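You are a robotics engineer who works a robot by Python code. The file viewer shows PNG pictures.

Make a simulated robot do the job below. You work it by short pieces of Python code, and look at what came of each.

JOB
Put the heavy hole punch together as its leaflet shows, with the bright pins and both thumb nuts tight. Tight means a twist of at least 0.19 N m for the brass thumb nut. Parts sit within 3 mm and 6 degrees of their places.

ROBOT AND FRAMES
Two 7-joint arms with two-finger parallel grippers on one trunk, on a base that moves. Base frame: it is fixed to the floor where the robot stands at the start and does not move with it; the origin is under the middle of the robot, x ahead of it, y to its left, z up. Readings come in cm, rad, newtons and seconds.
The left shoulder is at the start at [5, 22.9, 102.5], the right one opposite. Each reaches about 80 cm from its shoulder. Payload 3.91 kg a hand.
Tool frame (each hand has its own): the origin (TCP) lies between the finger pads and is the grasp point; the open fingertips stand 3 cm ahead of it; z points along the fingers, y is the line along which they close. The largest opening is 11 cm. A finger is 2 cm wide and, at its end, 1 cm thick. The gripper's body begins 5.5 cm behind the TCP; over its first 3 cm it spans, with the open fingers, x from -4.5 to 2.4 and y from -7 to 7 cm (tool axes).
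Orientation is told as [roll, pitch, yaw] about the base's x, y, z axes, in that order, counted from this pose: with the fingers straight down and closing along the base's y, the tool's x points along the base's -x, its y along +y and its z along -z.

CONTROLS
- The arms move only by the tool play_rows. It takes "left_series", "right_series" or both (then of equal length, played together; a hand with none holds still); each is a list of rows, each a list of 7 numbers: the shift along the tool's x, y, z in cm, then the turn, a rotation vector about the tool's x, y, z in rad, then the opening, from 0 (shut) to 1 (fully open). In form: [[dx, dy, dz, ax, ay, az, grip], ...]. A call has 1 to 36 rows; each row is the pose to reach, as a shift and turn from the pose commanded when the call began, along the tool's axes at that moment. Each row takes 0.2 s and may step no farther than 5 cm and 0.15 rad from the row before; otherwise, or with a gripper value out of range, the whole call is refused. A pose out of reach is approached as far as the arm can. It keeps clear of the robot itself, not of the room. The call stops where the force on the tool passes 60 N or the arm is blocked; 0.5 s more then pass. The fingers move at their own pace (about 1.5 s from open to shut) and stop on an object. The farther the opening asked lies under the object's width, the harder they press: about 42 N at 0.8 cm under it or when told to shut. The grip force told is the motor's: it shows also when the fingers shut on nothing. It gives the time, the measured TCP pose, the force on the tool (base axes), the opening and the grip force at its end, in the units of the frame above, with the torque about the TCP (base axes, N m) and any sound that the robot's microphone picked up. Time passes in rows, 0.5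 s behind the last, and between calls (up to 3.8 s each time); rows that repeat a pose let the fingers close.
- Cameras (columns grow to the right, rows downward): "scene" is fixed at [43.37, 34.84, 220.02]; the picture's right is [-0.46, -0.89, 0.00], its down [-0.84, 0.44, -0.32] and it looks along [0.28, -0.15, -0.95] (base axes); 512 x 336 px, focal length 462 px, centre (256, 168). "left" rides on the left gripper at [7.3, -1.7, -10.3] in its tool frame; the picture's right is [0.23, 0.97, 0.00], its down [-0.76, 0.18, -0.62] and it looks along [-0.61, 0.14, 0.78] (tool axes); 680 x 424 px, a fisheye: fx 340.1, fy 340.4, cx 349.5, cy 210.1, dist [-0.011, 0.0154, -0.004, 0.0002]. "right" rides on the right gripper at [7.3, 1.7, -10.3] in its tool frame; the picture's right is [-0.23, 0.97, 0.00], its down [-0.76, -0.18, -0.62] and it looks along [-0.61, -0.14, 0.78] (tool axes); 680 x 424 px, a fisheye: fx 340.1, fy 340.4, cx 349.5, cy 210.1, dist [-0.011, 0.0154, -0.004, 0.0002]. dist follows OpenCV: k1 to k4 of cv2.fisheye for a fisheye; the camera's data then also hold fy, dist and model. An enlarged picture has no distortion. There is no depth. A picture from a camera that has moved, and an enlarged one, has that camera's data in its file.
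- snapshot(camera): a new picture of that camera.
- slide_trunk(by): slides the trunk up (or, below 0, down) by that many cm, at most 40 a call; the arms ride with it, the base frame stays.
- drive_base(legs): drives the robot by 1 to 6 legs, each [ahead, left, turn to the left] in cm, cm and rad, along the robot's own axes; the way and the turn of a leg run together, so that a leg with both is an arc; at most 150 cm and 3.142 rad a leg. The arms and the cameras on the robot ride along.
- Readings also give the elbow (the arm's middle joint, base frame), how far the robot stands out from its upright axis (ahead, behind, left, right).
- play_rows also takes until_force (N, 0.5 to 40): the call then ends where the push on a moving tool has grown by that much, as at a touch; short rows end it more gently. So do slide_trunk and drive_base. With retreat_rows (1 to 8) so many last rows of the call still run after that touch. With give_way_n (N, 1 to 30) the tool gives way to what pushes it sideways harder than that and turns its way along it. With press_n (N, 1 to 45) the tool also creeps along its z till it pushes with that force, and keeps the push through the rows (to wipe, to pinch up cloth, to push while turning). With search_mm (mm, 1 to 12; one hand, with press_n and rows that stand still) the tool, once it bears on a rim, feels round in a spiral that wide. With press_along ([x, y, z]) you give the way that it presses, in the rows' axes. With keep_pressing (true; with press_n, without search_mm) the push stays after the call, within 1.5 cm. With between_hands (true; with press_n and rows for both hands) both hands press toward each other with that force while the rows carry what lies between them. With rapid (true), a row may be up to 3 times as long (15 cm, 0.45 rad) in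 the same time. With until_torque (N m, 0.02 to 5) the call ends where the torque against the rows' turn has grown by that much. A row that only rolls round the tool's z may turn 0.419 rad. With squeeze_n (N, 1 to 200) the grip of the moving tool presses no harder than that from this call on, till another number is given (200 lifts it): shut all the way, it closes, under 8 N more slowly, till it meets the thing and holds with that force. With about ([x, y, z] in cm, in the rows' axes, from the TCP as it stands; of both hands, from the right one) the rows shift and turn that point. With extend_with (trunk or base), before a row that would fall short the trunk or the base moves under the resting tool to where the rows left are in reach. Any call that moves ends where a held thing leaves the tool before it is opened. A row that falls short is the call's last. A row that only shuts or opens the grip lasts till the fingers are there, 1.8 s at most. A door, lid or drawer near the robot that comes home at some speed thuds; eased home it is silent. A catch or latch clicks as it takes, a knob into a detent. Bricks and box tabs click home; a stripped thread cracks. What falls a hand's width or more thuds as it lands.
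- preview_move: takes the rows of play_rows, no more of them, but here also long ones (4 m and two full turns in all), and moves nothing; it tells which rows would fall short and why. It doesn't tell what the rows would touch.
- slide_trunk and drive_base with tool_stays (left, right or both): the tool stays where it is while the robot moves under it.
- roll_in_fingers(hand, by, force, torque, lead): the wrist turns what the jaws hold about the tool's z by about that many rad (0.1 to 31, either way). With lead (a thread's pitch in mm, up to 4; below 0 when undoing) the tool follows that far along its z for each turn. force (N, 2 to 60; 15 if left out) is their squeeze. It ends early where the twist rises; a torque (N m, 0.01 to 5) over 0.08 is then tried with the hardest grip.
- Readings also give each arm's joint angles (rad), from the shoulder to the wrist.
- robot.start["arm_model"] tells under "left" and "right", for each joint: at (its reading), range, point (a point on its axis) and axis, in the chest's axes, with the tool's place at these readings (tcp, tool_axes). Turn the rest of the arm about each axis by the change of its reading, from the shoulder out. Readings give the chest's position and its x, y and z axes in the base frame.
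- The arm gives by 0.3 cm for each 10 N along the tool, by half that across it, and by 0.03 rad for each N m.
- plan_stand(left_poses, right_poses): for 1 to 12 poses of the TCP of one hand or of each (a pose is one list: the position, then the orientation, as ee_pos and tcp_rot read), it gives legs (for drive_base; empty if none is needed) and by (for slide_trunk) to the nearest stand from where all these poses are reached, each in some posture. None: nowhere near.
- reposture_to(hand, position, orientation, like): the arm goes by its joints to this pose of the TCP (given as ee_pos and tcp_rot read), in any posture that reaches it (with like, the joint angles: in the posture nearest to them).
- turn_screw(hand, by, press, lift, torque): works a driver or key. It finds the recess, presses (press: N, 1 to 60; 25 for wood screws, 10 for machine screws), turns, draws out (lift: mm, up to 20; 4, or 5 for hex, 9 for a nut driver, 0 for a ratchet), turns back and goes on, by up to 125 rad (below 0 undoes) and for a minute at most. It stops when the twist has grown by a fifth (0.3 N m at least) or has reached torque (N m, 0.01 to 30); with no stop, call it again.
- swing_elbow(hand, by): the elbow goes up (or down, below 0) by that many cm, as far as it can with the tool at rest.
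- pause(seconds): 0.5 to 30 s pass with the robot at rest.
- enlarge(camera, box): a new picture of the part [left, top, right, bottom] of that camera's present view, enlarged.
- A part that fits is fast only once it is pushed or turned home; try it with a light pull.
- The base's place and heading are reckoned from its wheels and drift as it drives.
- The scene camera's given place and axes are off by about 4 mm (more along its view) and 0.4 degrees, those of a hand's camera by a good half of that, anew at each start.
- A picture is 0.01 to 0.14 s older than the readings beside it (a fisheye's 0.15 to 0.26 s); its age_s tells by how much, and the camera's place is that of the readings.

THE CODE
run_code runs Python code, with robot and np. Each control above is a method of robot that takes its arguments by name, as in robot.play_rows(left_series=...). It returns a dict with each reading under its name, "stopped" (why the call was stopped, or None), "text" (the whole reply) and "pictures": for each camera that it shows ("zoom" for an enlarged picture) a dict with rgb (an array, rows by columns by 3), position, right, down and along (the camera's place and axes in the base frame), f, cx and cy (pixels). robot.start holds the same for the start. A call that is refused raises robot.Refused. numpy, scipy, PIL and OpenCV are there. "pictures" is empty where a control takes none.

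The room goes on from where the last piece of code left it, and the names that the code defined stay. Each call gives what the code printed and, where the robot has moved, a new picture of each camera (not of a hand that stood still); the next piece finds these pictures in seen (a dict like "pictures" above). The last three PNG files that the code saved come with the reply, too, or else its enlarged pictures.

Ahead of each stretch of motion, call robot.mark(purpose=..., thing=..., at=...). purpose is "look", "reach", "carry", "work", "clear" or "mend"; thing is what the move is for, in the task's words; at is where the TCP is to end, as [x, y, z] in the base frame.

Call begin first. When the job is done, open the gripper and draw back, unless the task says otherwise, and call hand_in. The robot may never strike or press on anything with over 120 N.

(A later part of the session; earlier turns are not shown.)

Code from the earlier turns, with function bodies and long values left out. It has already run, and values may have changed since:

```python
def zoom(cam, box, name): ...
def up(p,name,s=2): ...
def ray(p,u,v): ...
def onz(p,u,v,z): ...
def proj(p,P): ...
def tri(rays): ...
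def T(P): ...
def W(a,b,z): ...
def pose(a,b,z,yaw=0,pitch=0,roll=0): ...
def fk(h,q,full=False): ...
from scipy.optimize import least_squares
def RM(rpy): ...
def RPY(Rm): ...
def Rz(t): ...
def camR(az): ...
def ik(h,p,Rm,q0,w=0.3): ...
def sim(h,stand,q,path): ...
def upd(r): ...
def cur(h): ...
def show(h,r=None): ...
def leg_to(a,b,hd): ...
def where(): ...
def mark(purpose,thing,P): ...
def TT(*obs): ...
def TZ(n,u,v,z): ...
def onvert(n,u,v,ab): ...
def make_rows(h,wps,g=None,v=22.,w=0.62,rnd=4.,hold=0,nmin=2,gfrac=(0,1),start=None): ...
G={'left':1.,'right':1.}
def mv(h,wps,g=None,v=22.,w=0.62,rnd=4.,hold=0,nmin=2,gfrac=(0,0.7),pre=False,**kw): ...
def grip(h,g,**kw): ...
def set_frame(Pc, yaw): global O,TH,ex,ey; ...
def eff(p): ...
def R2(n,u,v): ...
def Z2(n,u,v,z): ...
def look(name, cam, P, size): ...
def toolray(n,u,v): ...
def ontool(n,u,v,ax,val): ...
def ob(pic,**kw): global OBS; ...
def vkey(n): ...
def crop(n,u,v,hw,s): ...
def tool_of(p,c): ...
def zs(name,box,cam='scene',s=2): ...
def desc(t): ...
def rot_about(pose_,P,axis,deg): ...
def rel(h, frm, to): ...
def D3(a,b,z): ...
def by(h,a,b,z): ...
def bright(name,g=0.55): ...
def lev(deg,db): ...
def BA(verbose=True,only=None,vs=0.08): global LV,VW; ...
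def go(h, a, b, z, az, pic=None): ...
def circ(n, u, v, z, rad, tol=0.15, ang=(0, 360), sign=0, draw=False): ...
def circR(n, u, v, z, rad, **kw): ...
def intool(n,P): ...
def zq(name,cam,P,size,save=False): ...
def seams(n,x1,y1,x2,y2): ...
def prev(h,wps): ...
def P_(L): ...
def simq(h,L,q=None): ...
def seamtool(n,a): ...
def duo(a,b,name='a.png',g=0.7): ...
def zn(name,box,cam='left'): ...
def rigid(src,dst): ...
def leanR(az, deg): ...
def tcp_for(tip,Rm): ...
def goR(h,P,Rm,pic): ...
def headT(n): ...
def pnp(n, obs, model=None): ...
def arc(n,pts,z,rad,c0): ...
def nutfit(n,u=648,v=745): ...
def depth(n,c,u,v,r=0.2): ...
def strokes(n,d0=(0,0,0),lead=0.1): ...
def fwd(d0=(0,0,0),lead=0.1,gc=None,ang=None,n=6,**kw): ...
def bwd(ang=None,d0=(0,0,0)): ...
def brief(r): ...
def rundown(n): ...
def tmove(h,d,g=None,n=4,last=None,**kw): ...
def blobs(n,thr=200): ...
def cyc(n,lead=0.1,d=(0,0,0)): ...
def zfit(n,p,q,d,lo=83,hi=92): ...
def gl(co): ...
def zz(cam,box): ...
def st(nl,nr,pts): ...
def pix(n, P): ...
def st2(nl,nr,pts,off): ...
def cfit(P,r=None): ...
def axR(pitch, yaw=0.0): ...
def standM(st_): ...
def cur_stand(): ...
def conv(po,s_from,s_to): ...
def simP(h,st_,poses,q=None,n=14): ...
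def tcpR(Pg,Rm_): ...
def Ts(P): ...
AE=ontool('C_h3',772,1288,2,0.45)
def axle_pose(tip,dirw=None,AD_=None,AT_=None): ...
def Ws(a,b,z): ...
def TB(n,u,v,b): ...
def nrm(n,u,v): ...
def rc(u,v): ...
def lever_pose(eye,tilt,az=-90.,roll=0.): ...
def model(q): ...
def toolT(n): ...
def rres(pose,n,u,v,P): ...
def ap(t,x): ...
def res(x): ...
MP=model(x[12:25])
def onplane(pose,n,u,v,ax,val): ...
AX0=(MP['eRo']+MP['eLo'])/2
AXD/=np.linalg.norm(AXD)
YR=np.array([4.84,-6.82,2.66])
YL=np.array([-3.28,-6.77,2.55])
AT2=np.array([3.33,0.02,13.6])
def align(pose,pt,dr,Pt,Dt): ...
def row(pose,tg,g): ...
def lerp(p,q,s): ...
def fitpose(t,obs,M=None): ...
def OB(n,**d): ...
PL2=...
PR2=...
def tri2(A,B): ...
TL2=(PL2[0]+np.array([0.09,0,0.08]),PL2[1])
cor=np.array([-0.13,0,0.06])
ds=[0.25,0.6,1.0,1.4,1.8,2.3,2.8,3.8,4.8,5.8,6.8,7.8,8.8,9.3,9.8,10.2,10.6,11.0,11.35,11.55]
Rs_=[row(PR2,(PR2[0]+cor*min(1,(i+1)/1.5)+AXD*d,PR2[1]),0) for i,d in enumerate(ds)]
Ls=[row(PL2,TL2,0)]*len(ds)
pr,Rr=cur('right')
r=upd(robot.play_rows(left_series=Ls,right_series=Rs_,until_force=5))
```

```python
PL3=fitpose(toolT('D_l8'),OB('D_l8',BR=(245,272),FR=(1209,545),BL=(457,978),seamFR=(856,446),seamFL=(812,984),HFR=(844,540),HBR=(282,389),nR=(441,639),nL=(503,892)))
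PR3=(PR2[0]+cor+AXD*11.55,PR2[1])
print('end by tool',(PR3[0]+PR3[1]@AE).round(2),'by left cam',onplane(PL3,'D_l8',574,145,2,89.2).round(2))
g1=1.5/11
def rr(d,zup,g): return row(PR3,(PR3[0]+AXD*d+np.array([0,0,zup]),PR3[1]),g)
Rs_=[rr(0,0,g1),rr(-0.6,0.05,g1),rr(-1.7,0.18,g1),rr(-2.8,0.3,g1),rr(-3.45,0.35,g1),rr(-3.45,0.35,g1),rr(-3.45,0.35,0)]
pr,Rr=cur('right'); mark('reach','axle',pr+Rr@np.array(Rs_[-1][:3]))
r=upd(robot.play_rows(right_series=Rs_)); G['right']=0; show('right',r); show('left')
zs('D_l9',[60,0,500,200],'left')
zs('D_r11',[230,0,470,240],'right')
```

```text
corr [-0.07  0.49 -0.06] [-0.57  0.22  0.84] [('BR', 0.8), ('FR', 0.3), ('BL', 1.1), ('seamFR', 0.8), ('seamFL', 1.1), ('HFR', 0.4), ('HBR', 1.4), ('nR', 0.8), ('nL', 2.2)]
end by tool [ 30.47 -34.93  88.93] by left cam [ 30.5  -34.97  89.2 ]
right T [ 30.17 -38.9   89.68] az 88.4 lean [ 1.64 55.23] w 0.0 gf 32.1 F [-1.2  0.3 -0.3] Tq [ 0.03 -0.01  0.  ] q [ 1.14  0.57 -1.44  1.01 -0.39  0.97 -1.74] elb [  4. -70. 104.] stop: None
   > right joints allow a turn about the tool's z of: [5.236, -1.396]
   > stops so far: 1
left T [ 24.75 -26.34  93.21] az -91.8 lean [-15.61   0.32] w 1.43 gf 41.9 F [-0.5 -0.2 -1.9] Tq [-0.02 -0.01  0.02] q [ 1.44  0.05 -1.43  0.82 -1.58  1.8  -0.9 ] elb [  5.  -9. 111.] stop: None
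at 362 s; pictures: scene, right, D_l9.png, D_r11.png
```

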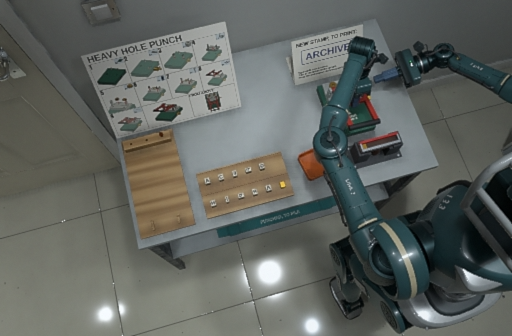

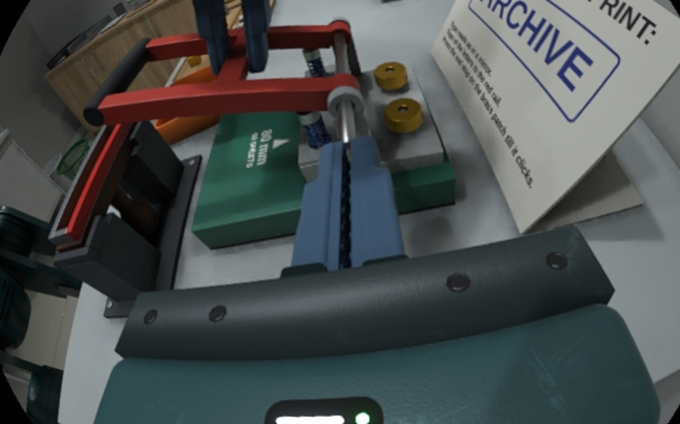

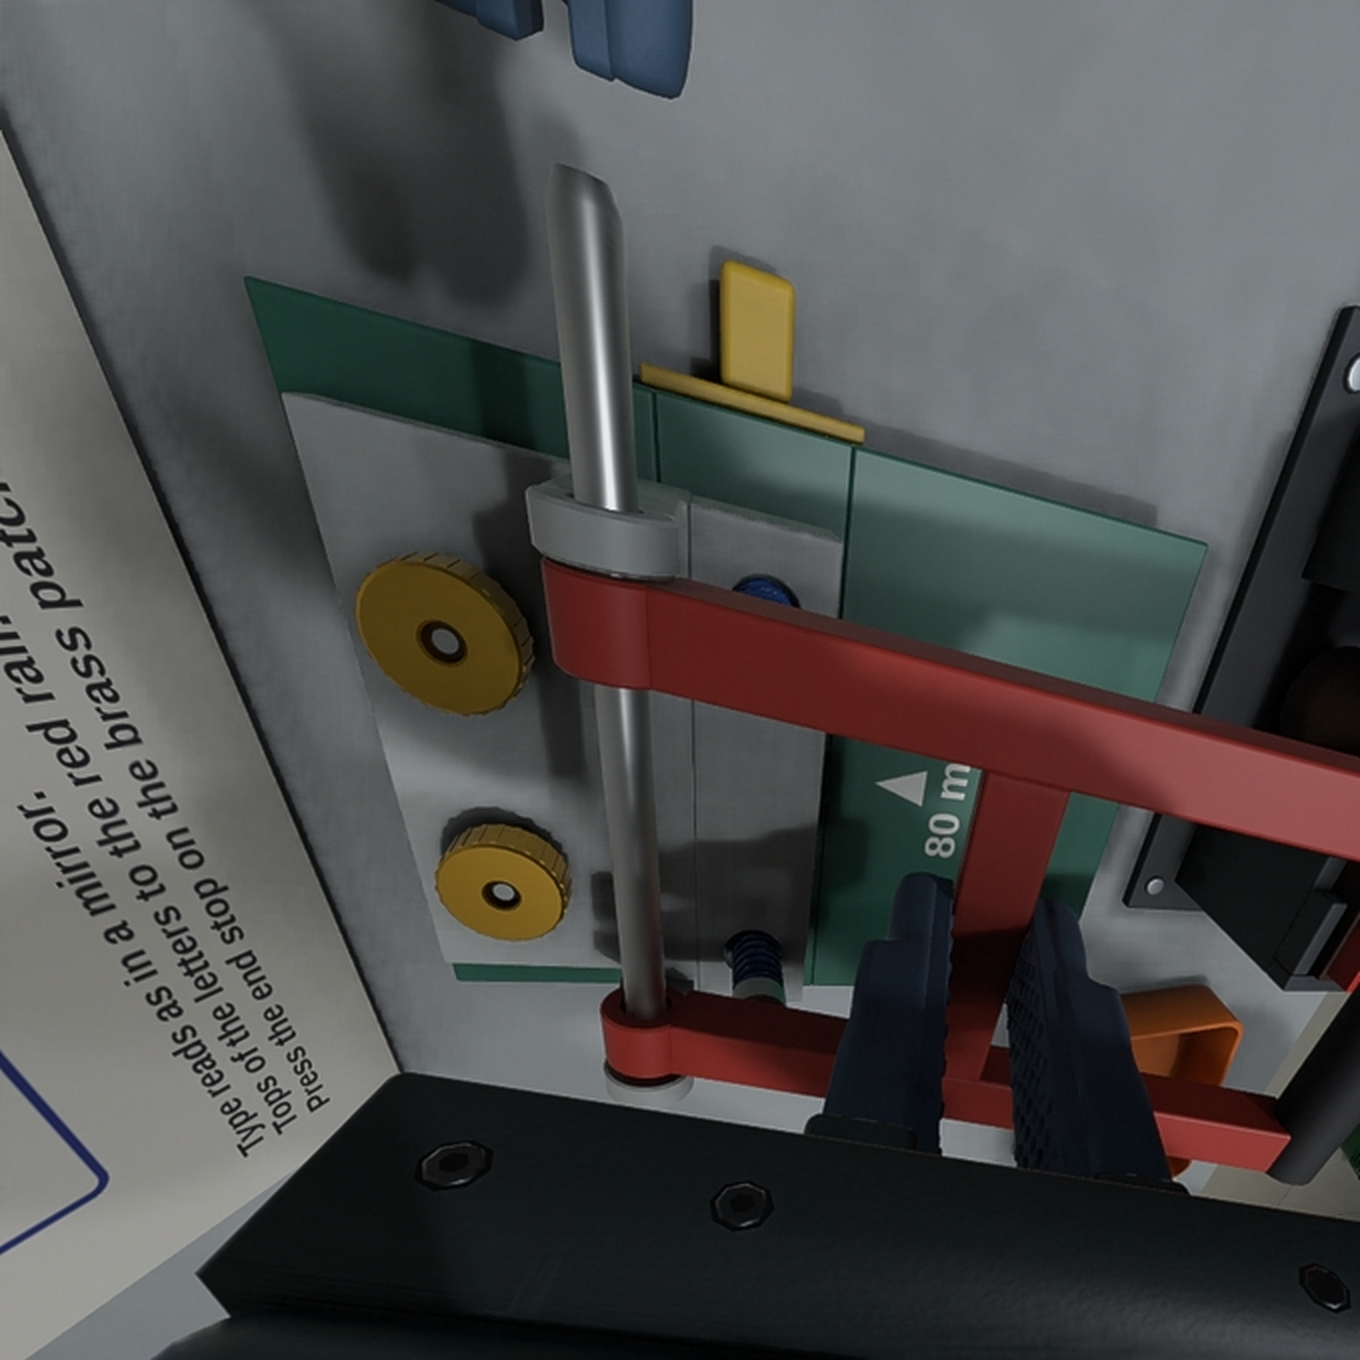

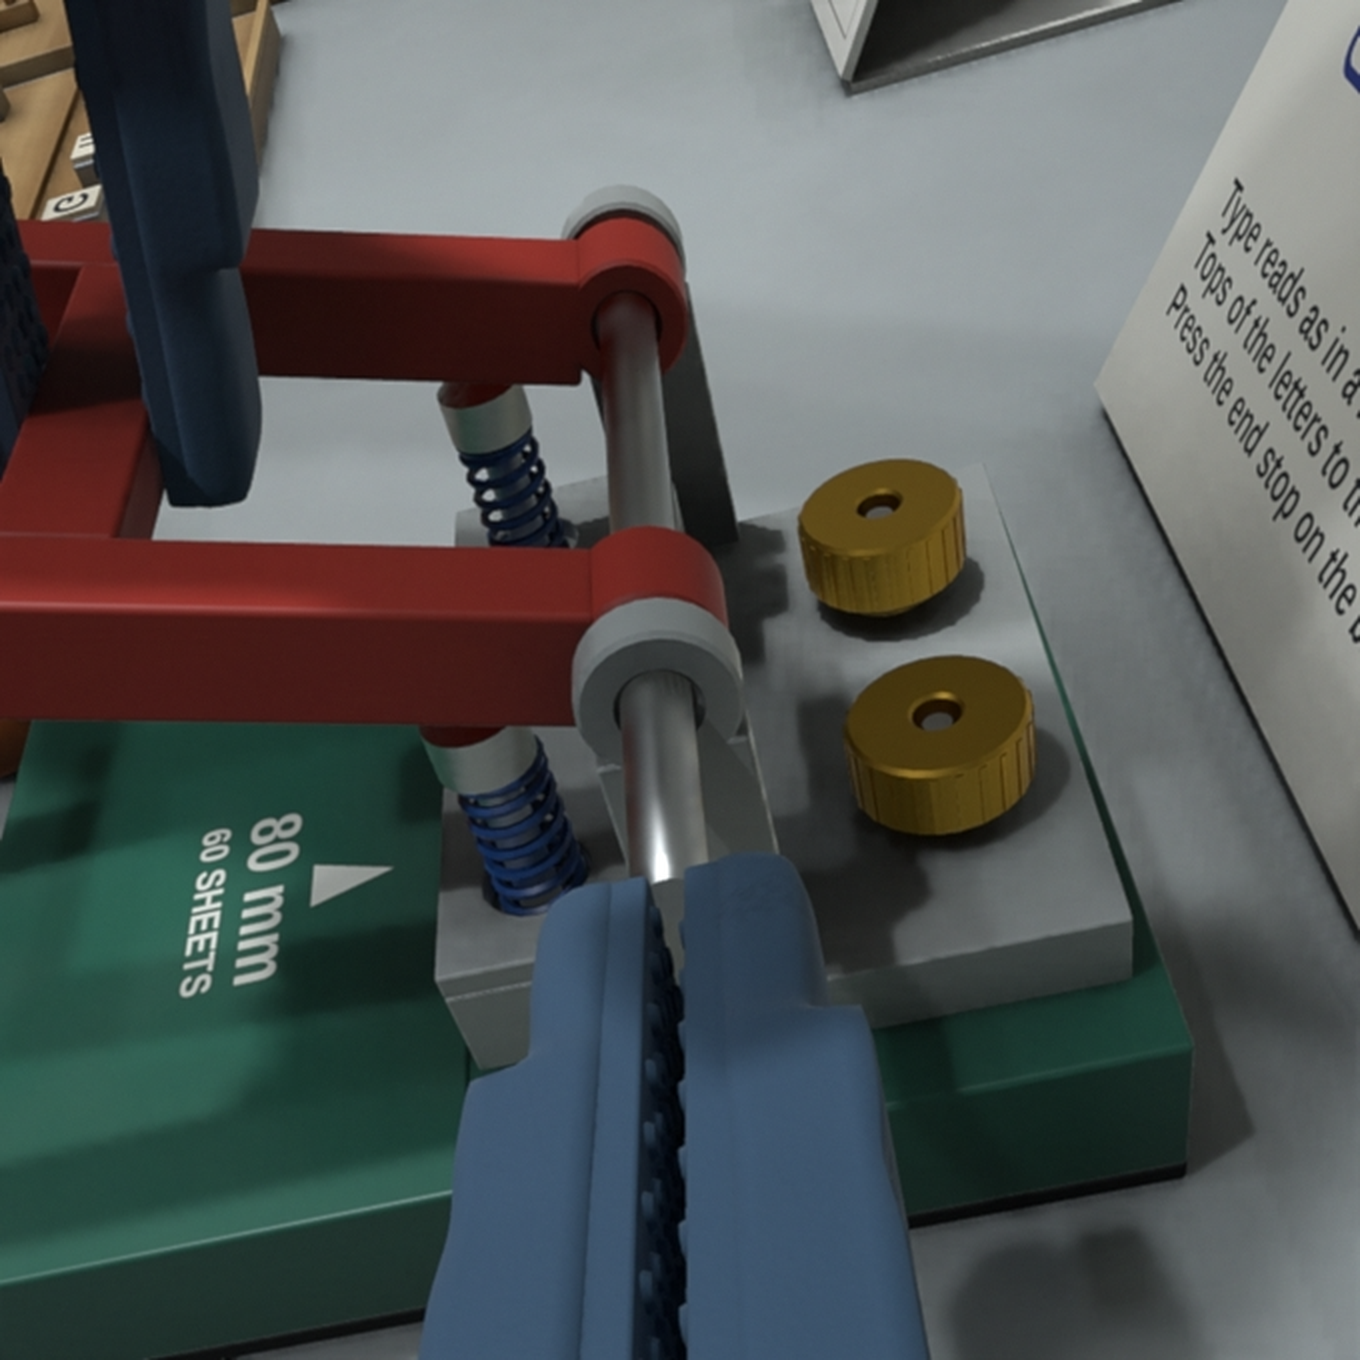

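```python
zs('D_l10',[60,0,500,200],'left')
zs('D_r12',[230,0,470,240],'right')
zs('D_s5',[200,88,228,116],'scene')
PL4=fitpose(toolT('D_l9'),OB('D_l9',BR=(244,276),FR=(1208,546),BL=(457,980),seamBR=(654,392),seamFR=(855,448),seamFL=(811,985),HFR=(843,541),HBR=(281,392),nR=(441,641),nL=(502,893)))
print('end',onplane(PL4,'D_l9',582,170,2,89.2).round(2),'finger',onplane(PL4,'D_l9',600,75,2,89.75).round(2))
PR4=(PR3[0]-AXD*3.45+np.array([0,0,0.35]),PR3[1])
print([(PR4[0]+PR4[1]@np.array([x_,0,3.07])).round(2) for x_ in(0.85,0.35,-0.85)], 'target end',(AX0-AXD*6.8).round(2))
```

```text
corr [-0.08  0.46 -0.06] [-0.63  0.2   0.83] [('BR', 0.6), ('FR', 0.2), ('BL', 1.5), ('seamBR', 0.9), ('seamFR', 1.2), ('seamFL', 1.6), ('HFR', 0.3), ('HBR', 1.6), ('nR', 0.5), ('nL', 2.4)]
end [ 30.41 -34.84  89.2 ] finger [ 30.11 -35.46  89.75]
[array([ 30.5 , -35.55,  89.7 ]), array([ 30.5 , -35.68,  89.22]), array([ 30.49, -36.  ,  88.06])] target end [ 30.53 -33.04  88.96]
at 362 s; pictures: D_l10.png, D_r12.png, D_s5.png
```

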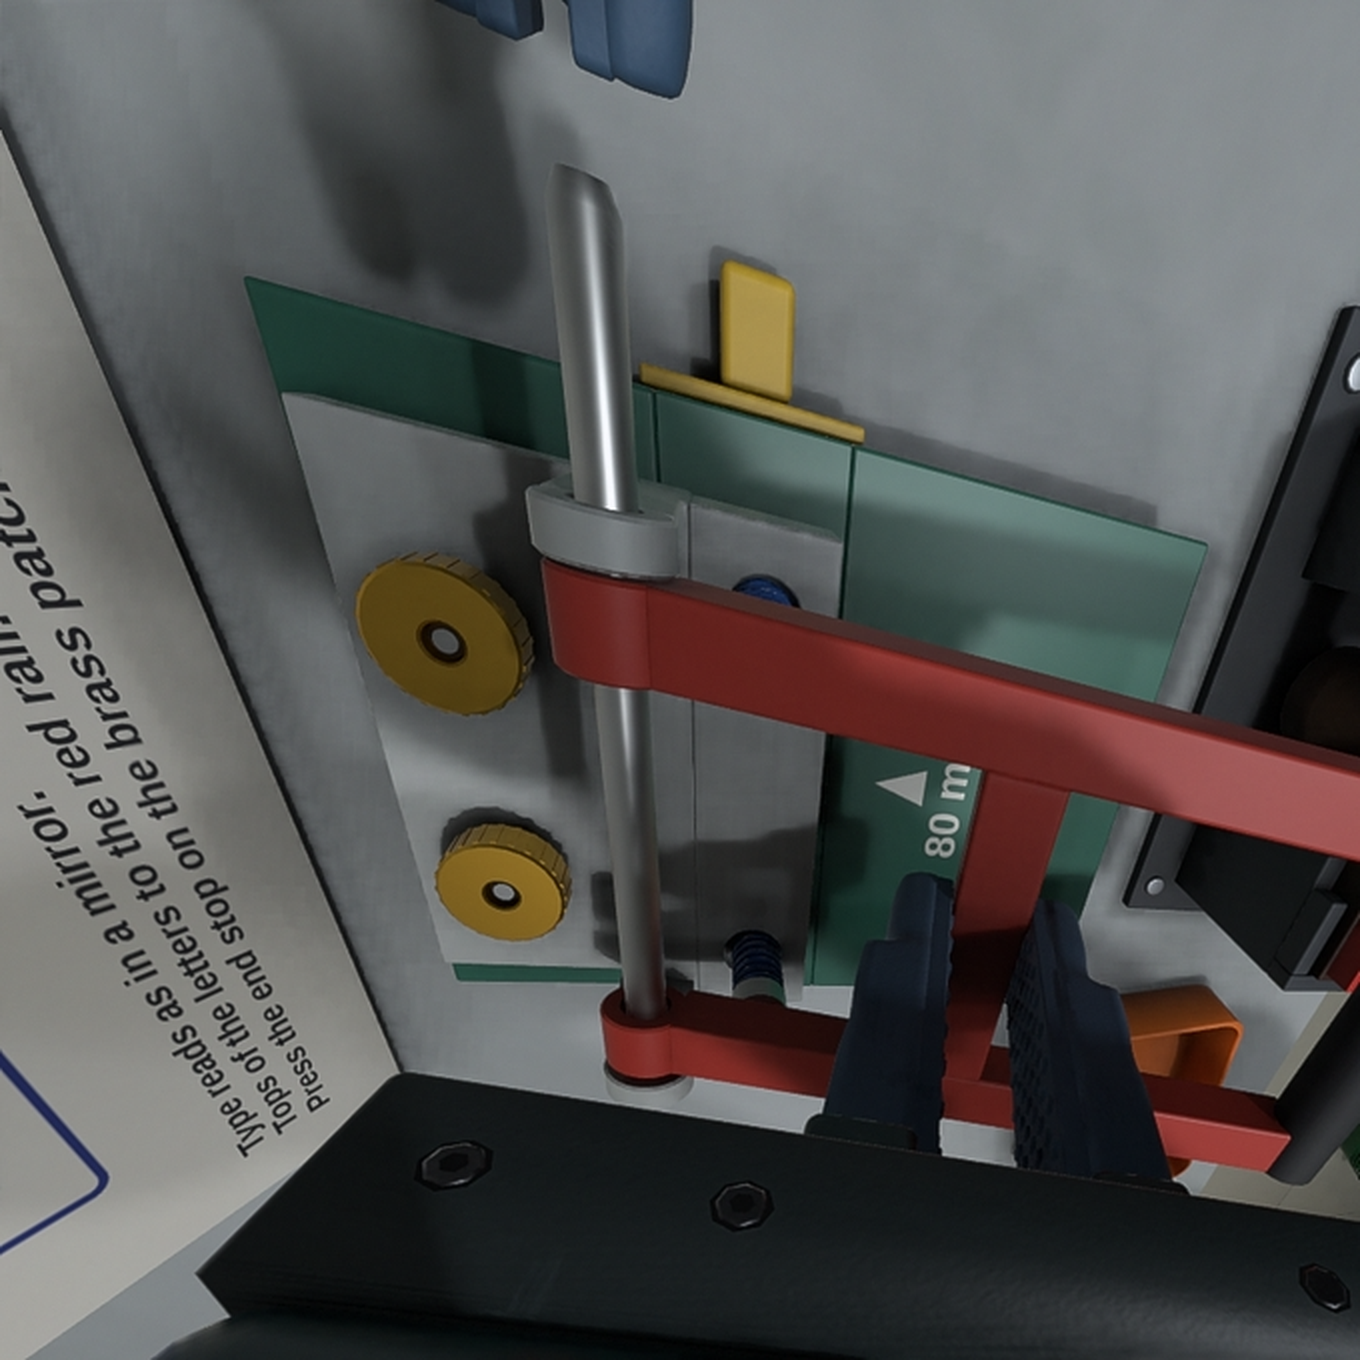

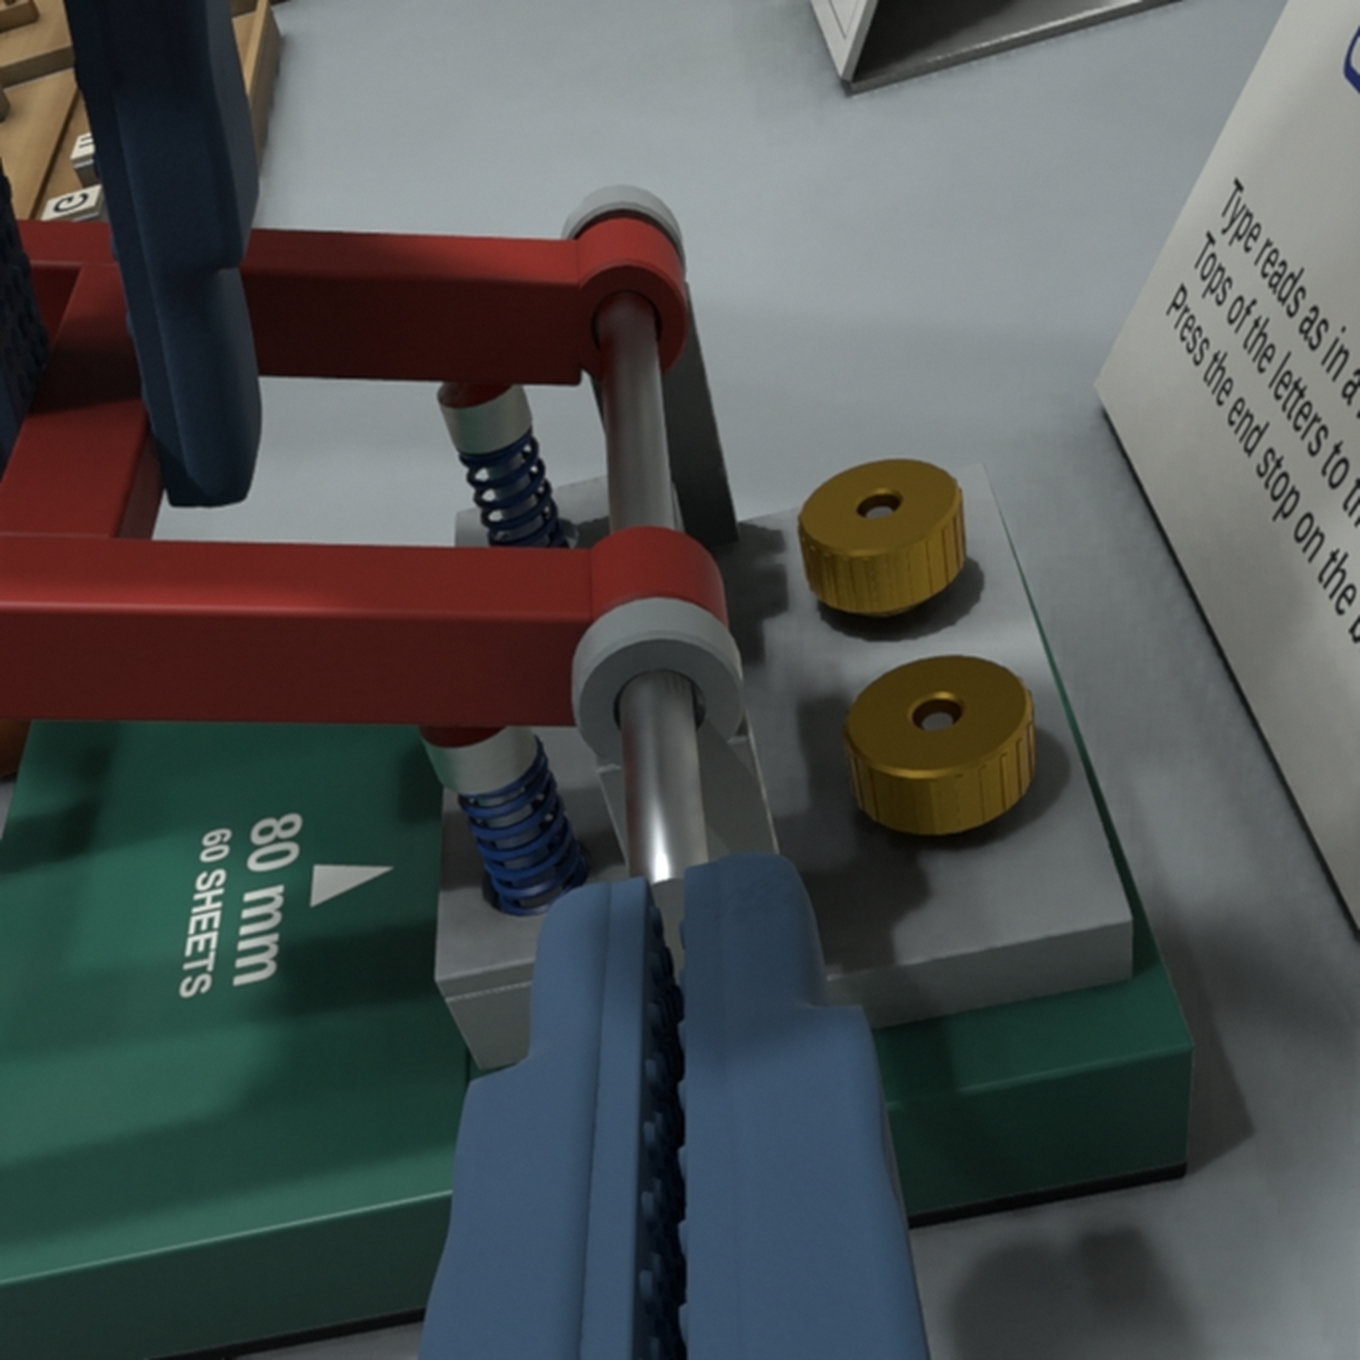

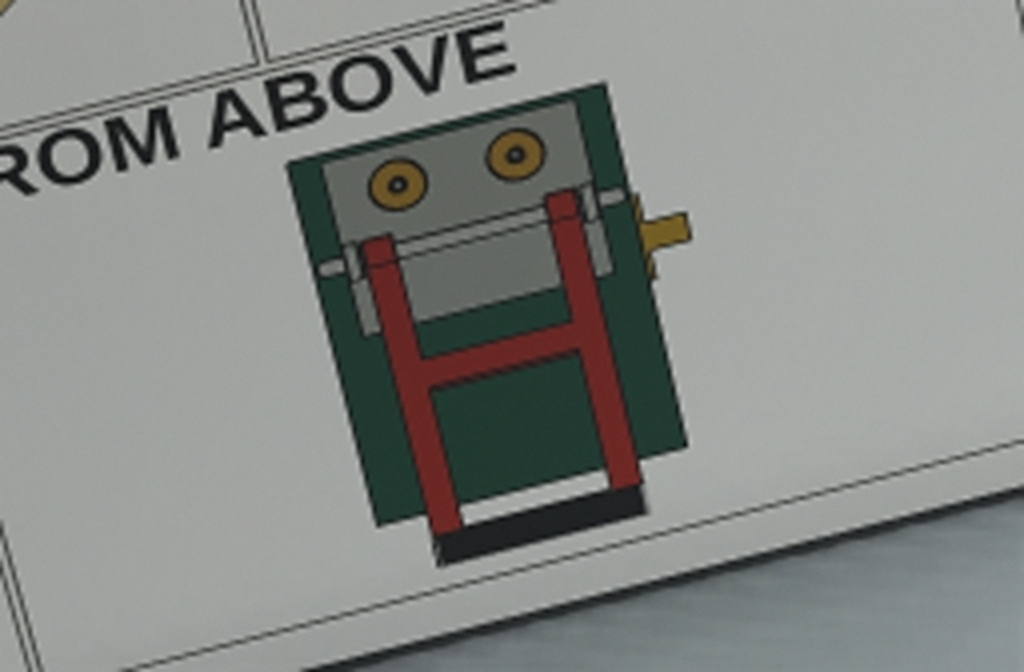

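```python
def rr(d,da): return row(PR4,(PR4[0]+AXD*d+np.array([da,0,0]),PR4[1]),0)
Rs_=[rr(0.25,0.2),rr(0.55,0.33),rr(0.85,0.33),rr(1.15,0.33),rr(1.45,0.33),rr(1.75,0.33),rr(2.05,0.33),rr(2.3,0.33),rr(2.45,0.33)]
pr,Rr=cur('right'); mark('work','axle',pr+Rr@np.array(Rs_[-1][:3]))
r=upd(robot.play_rows(right_series=Rs_,until_force=5)); show('right',r); show('left')
zs('D_l11',[60,0,500,200],'left')
zs('D_r13',[230,0,470,240],'right')
print('end',onplane(PL4,'D_l11',596,372,2,89.2).round(2))
```

```text
right T [ 30.58 -36.49  89.48] az 88.5 lean [ 1.42 55.22] w 0.0 gf 32.8 F [-0.1  0.5 -0.9] Tq [-0.01 -0.02  0.02] q [ 1.16  0.52 -1.49  0.98 -0.35  0.94 -1.75] elb [  5. -69. 104.] stop: None
   > right joints allow a turn about the tool's z of: [5.236, -1.396]
   > stops so far: 1
left T [ 24.76 -26.33  93.19] az -91.8 lean [-15.61   0.32] w 1.43 gf 42.2 F [-0.8  0.4 -1.7] Tq [ 0.02 -0.01  0.05] q [ 1.44  0.05 -1.43  0.82 -1.58  1.8  -0.9 ] elb [  5.  -9. 111.] stop: None
end [ 30.46 -33.14  89.2 ]
at 364 s; pictures: scene, right, D_l11.png, D_r13.png
```

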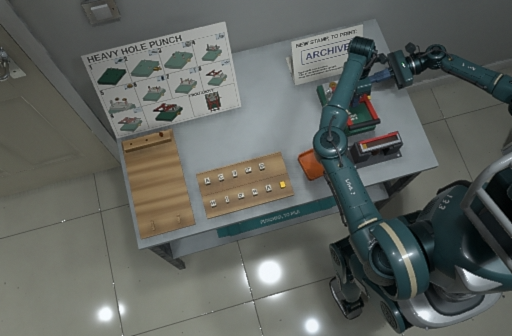

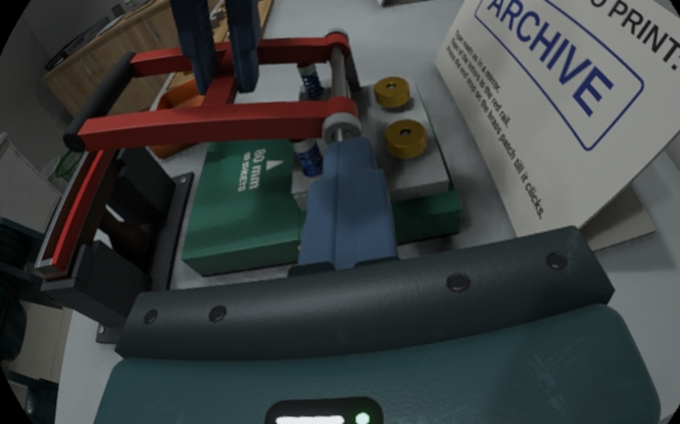

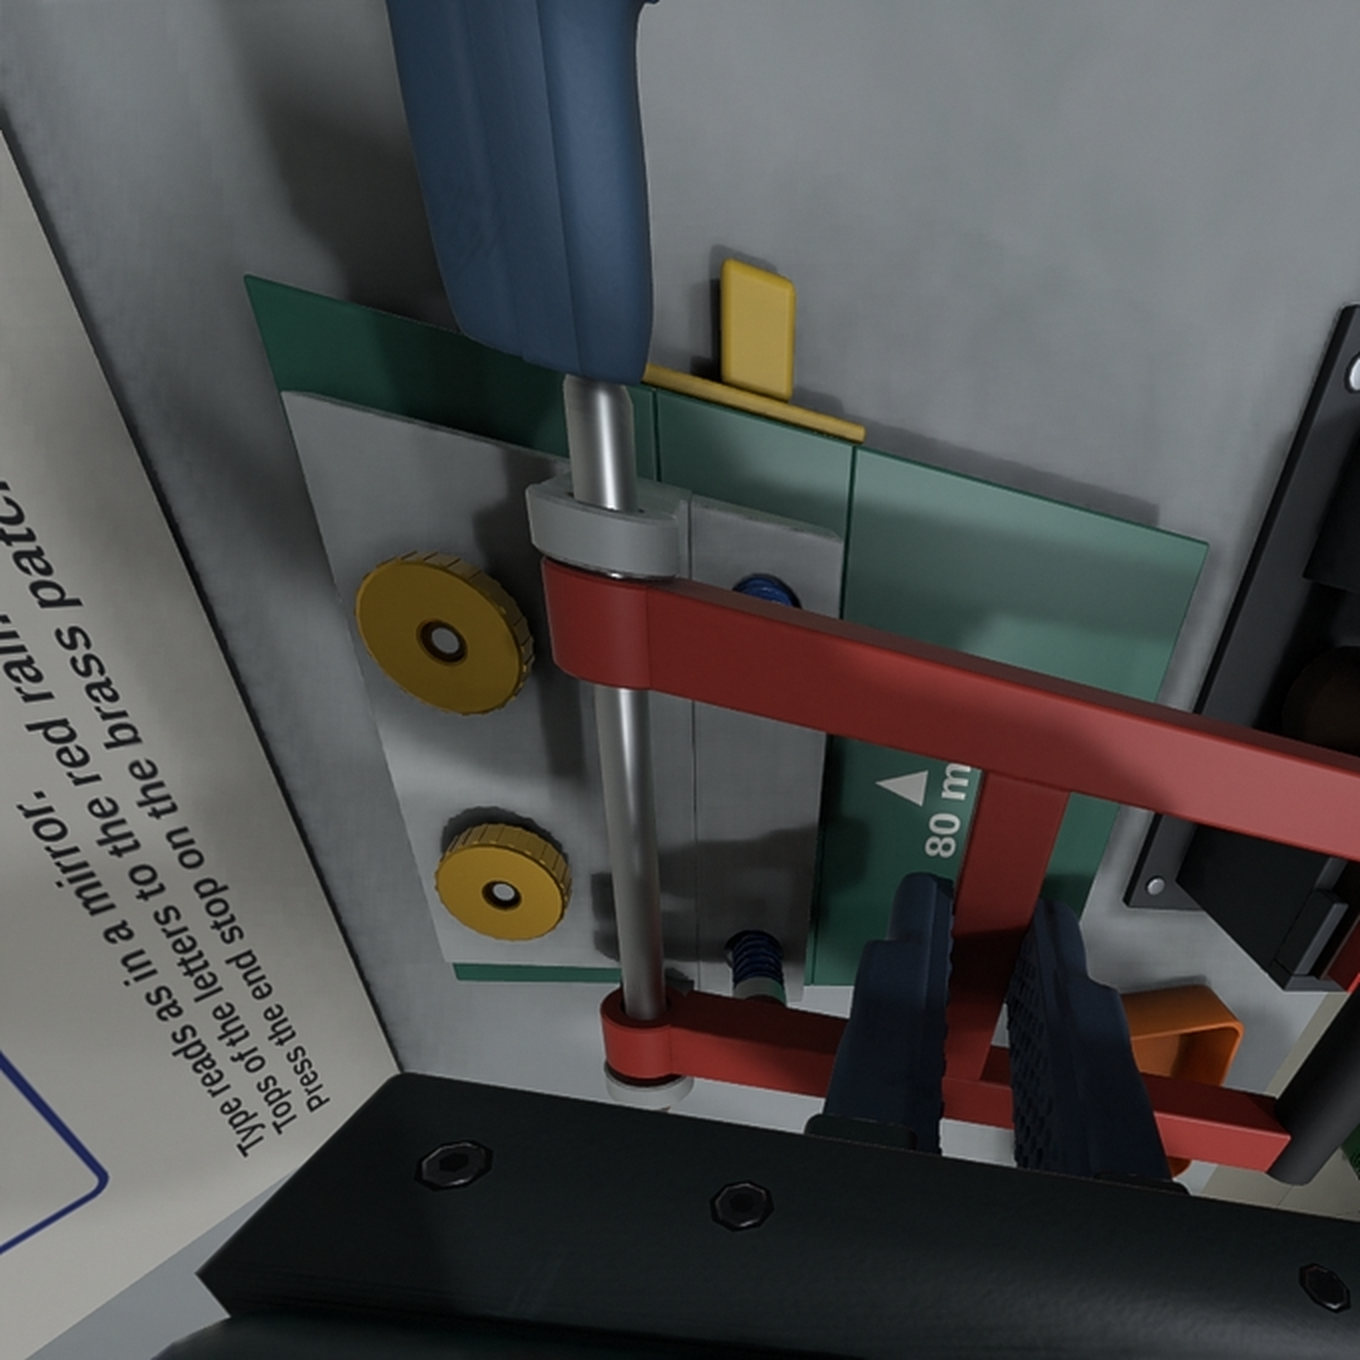

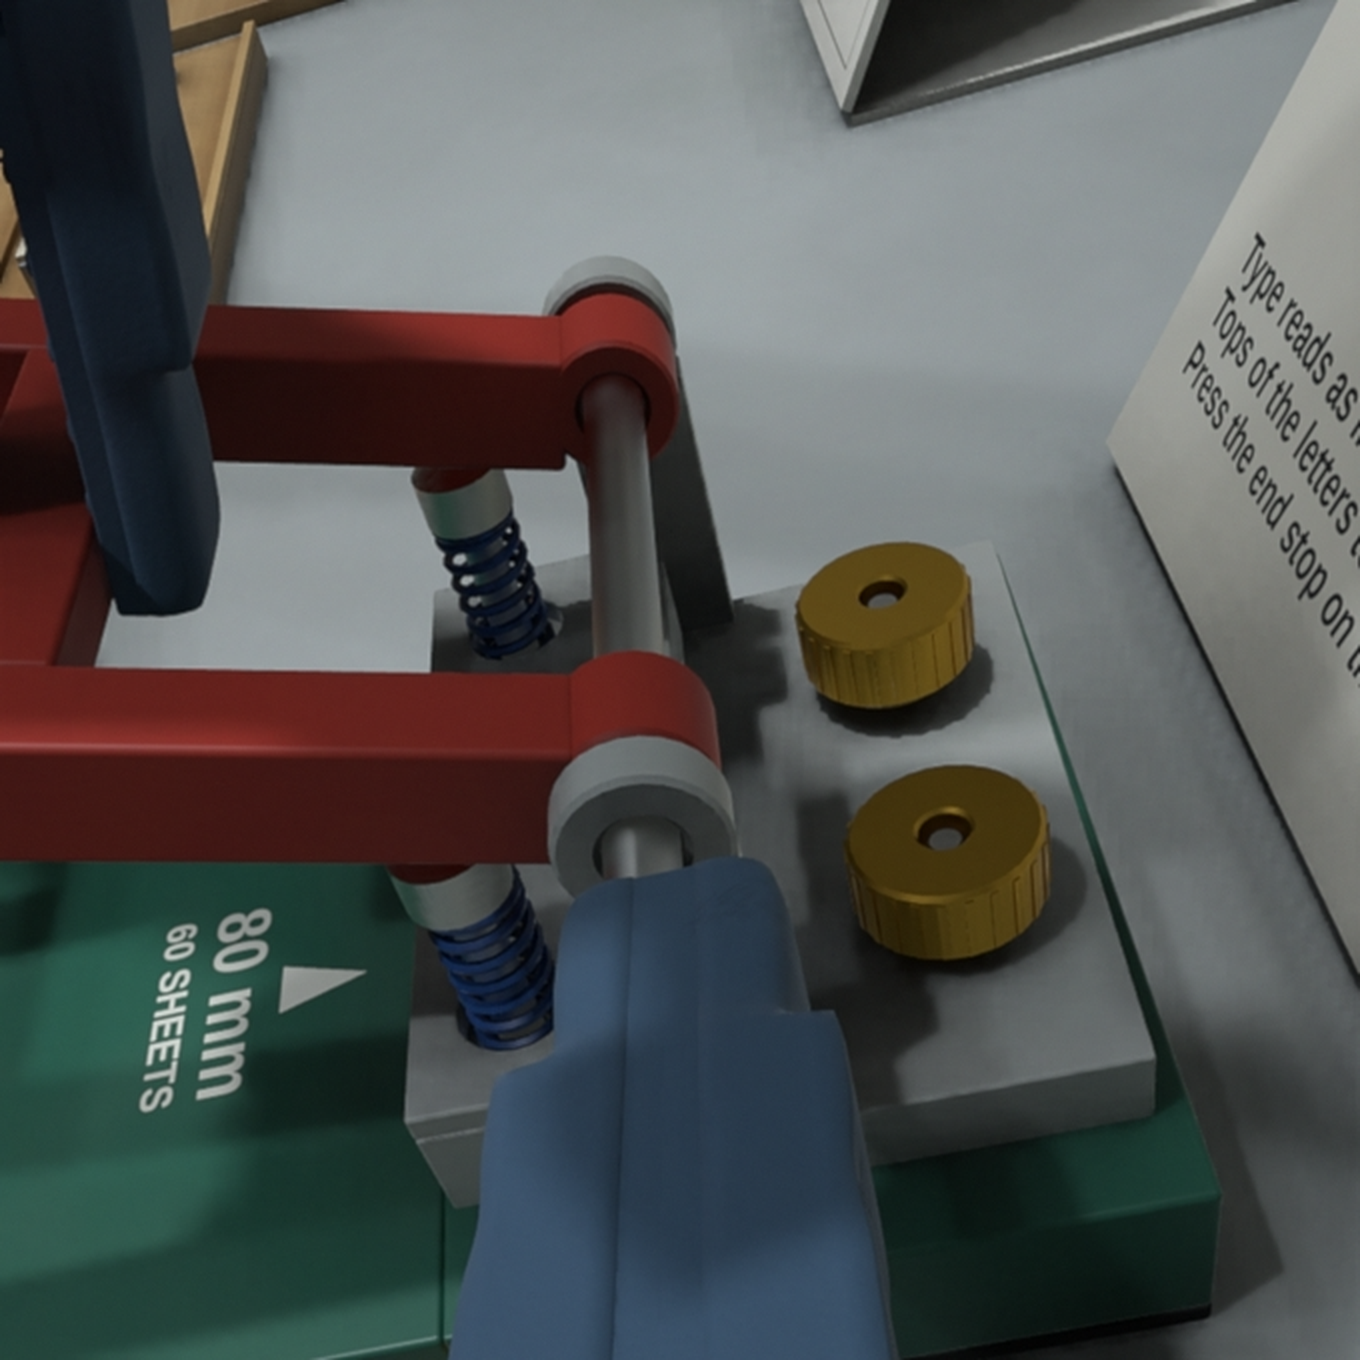

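```python
zs('D_l12',[90,0,290,20],'left')
for n,u,v in[('D_l9',584,206),('D_l11',598,394)]: print(onplane(PL4,n,u,v,2,88.92).round(2))
zs('D_s6',[315,70,395,120],'scene')
```

```text
[ 30.46 -34.6   88.92]
[ 30.49 -32.94  88.92]
at 364 s; pictures: D_l12.png, D_s6.png
```

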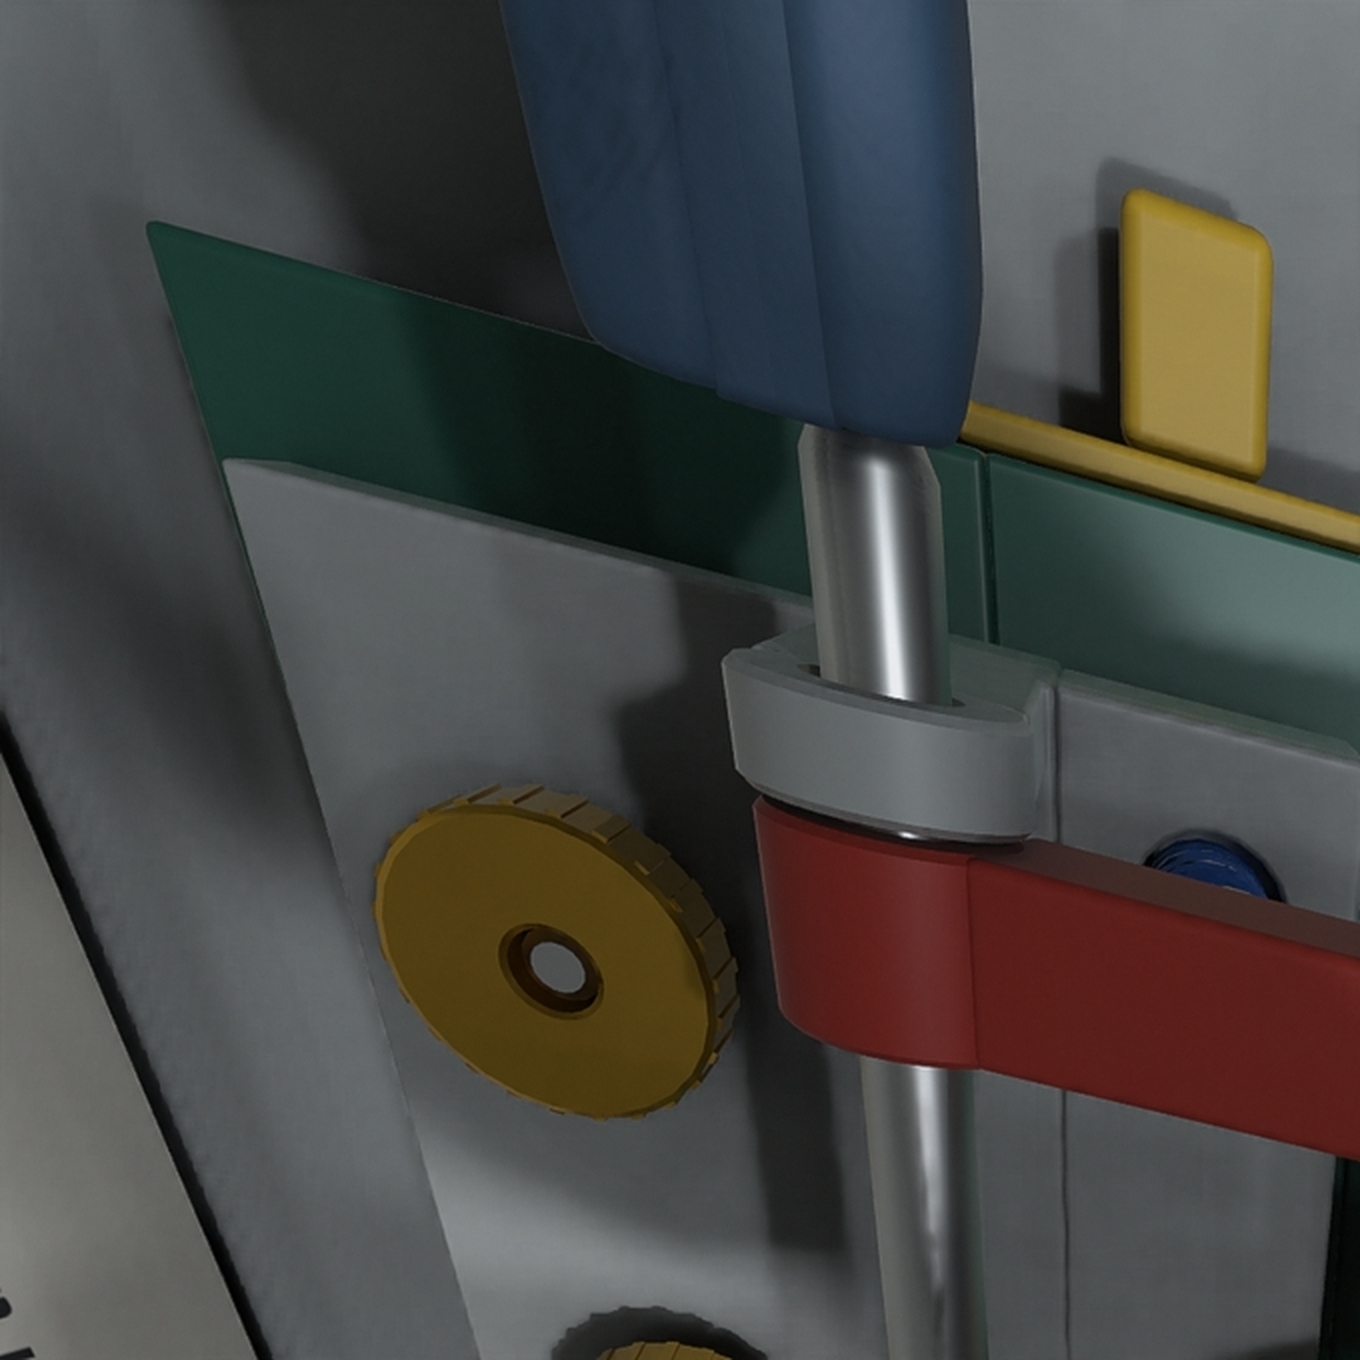

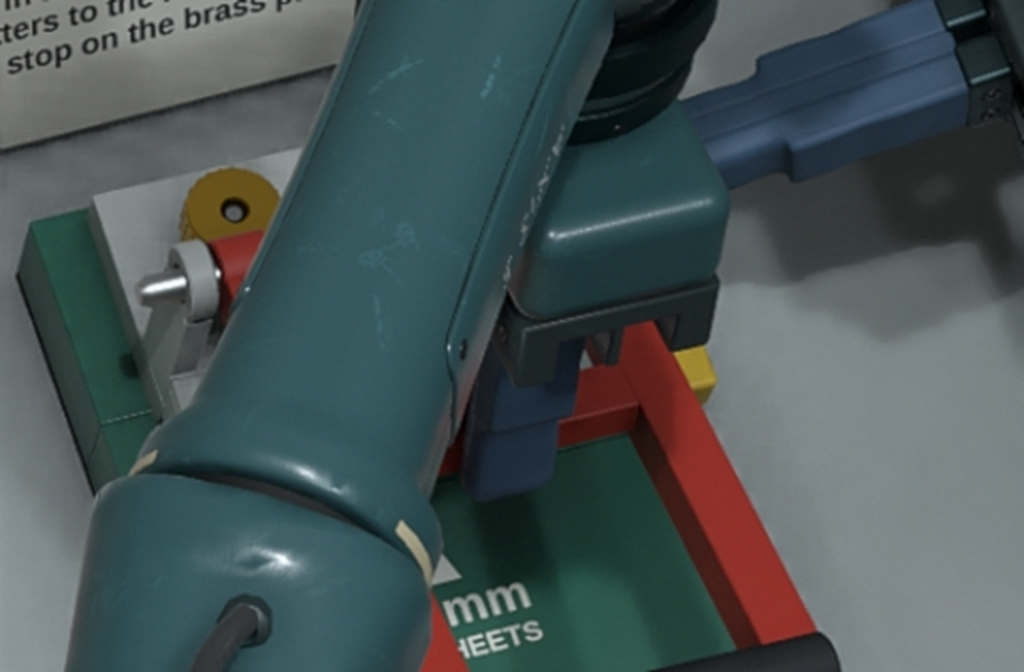

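```python
print('left stick-out',TZ('D_s6',143,291,88.9)-TZ('D_s6',177,283,88.9))
print('right: chamfer start',onplane(PL4,'D_l12',869,468,2,88.92).round(2),'ear',onplane(PL4,'D_l12',880,686,2,88.96).round(2))
pr,Rr=cur('right'); d=PR4[1].T@AXD
mark('work','axle',pr+Rr@d*0.22)
r=upd(robot.play_rows(right_series=[[*(d*0.12),0,0,0,0],[*(d*0.22),0,0,0,0]],until_force=5)); show('right',r)
zs('D_l13',[90,0,290,20],'left')
zs('D_s7',[316,80,346,102],'scene')
```

```text
left stick-out [0.015 0.881 0.   ]
right: chamfer start [ 30.5  -32.92  88.92] ear [ 30.55 -31.77  88.96]
right T [ 30.7  -36.46  89.57] az 88.5 lean [ 1.47 55.22] w 0.0 gf 32.9 F [ 0.3 -0.4  0. ] Tq [-0.    0.02 -0.01] q [ 1.16  0.52 -1.49  0.98 -0.35  0.94 -1.75] elb [  5. -68. 104.] stop: None
   > right joints allow a turn about the tool's z of: [5.236, -1.396]
   > stops so far: 1
at 365 s; pictures: scene, D_l13.png, D_s7.png
```

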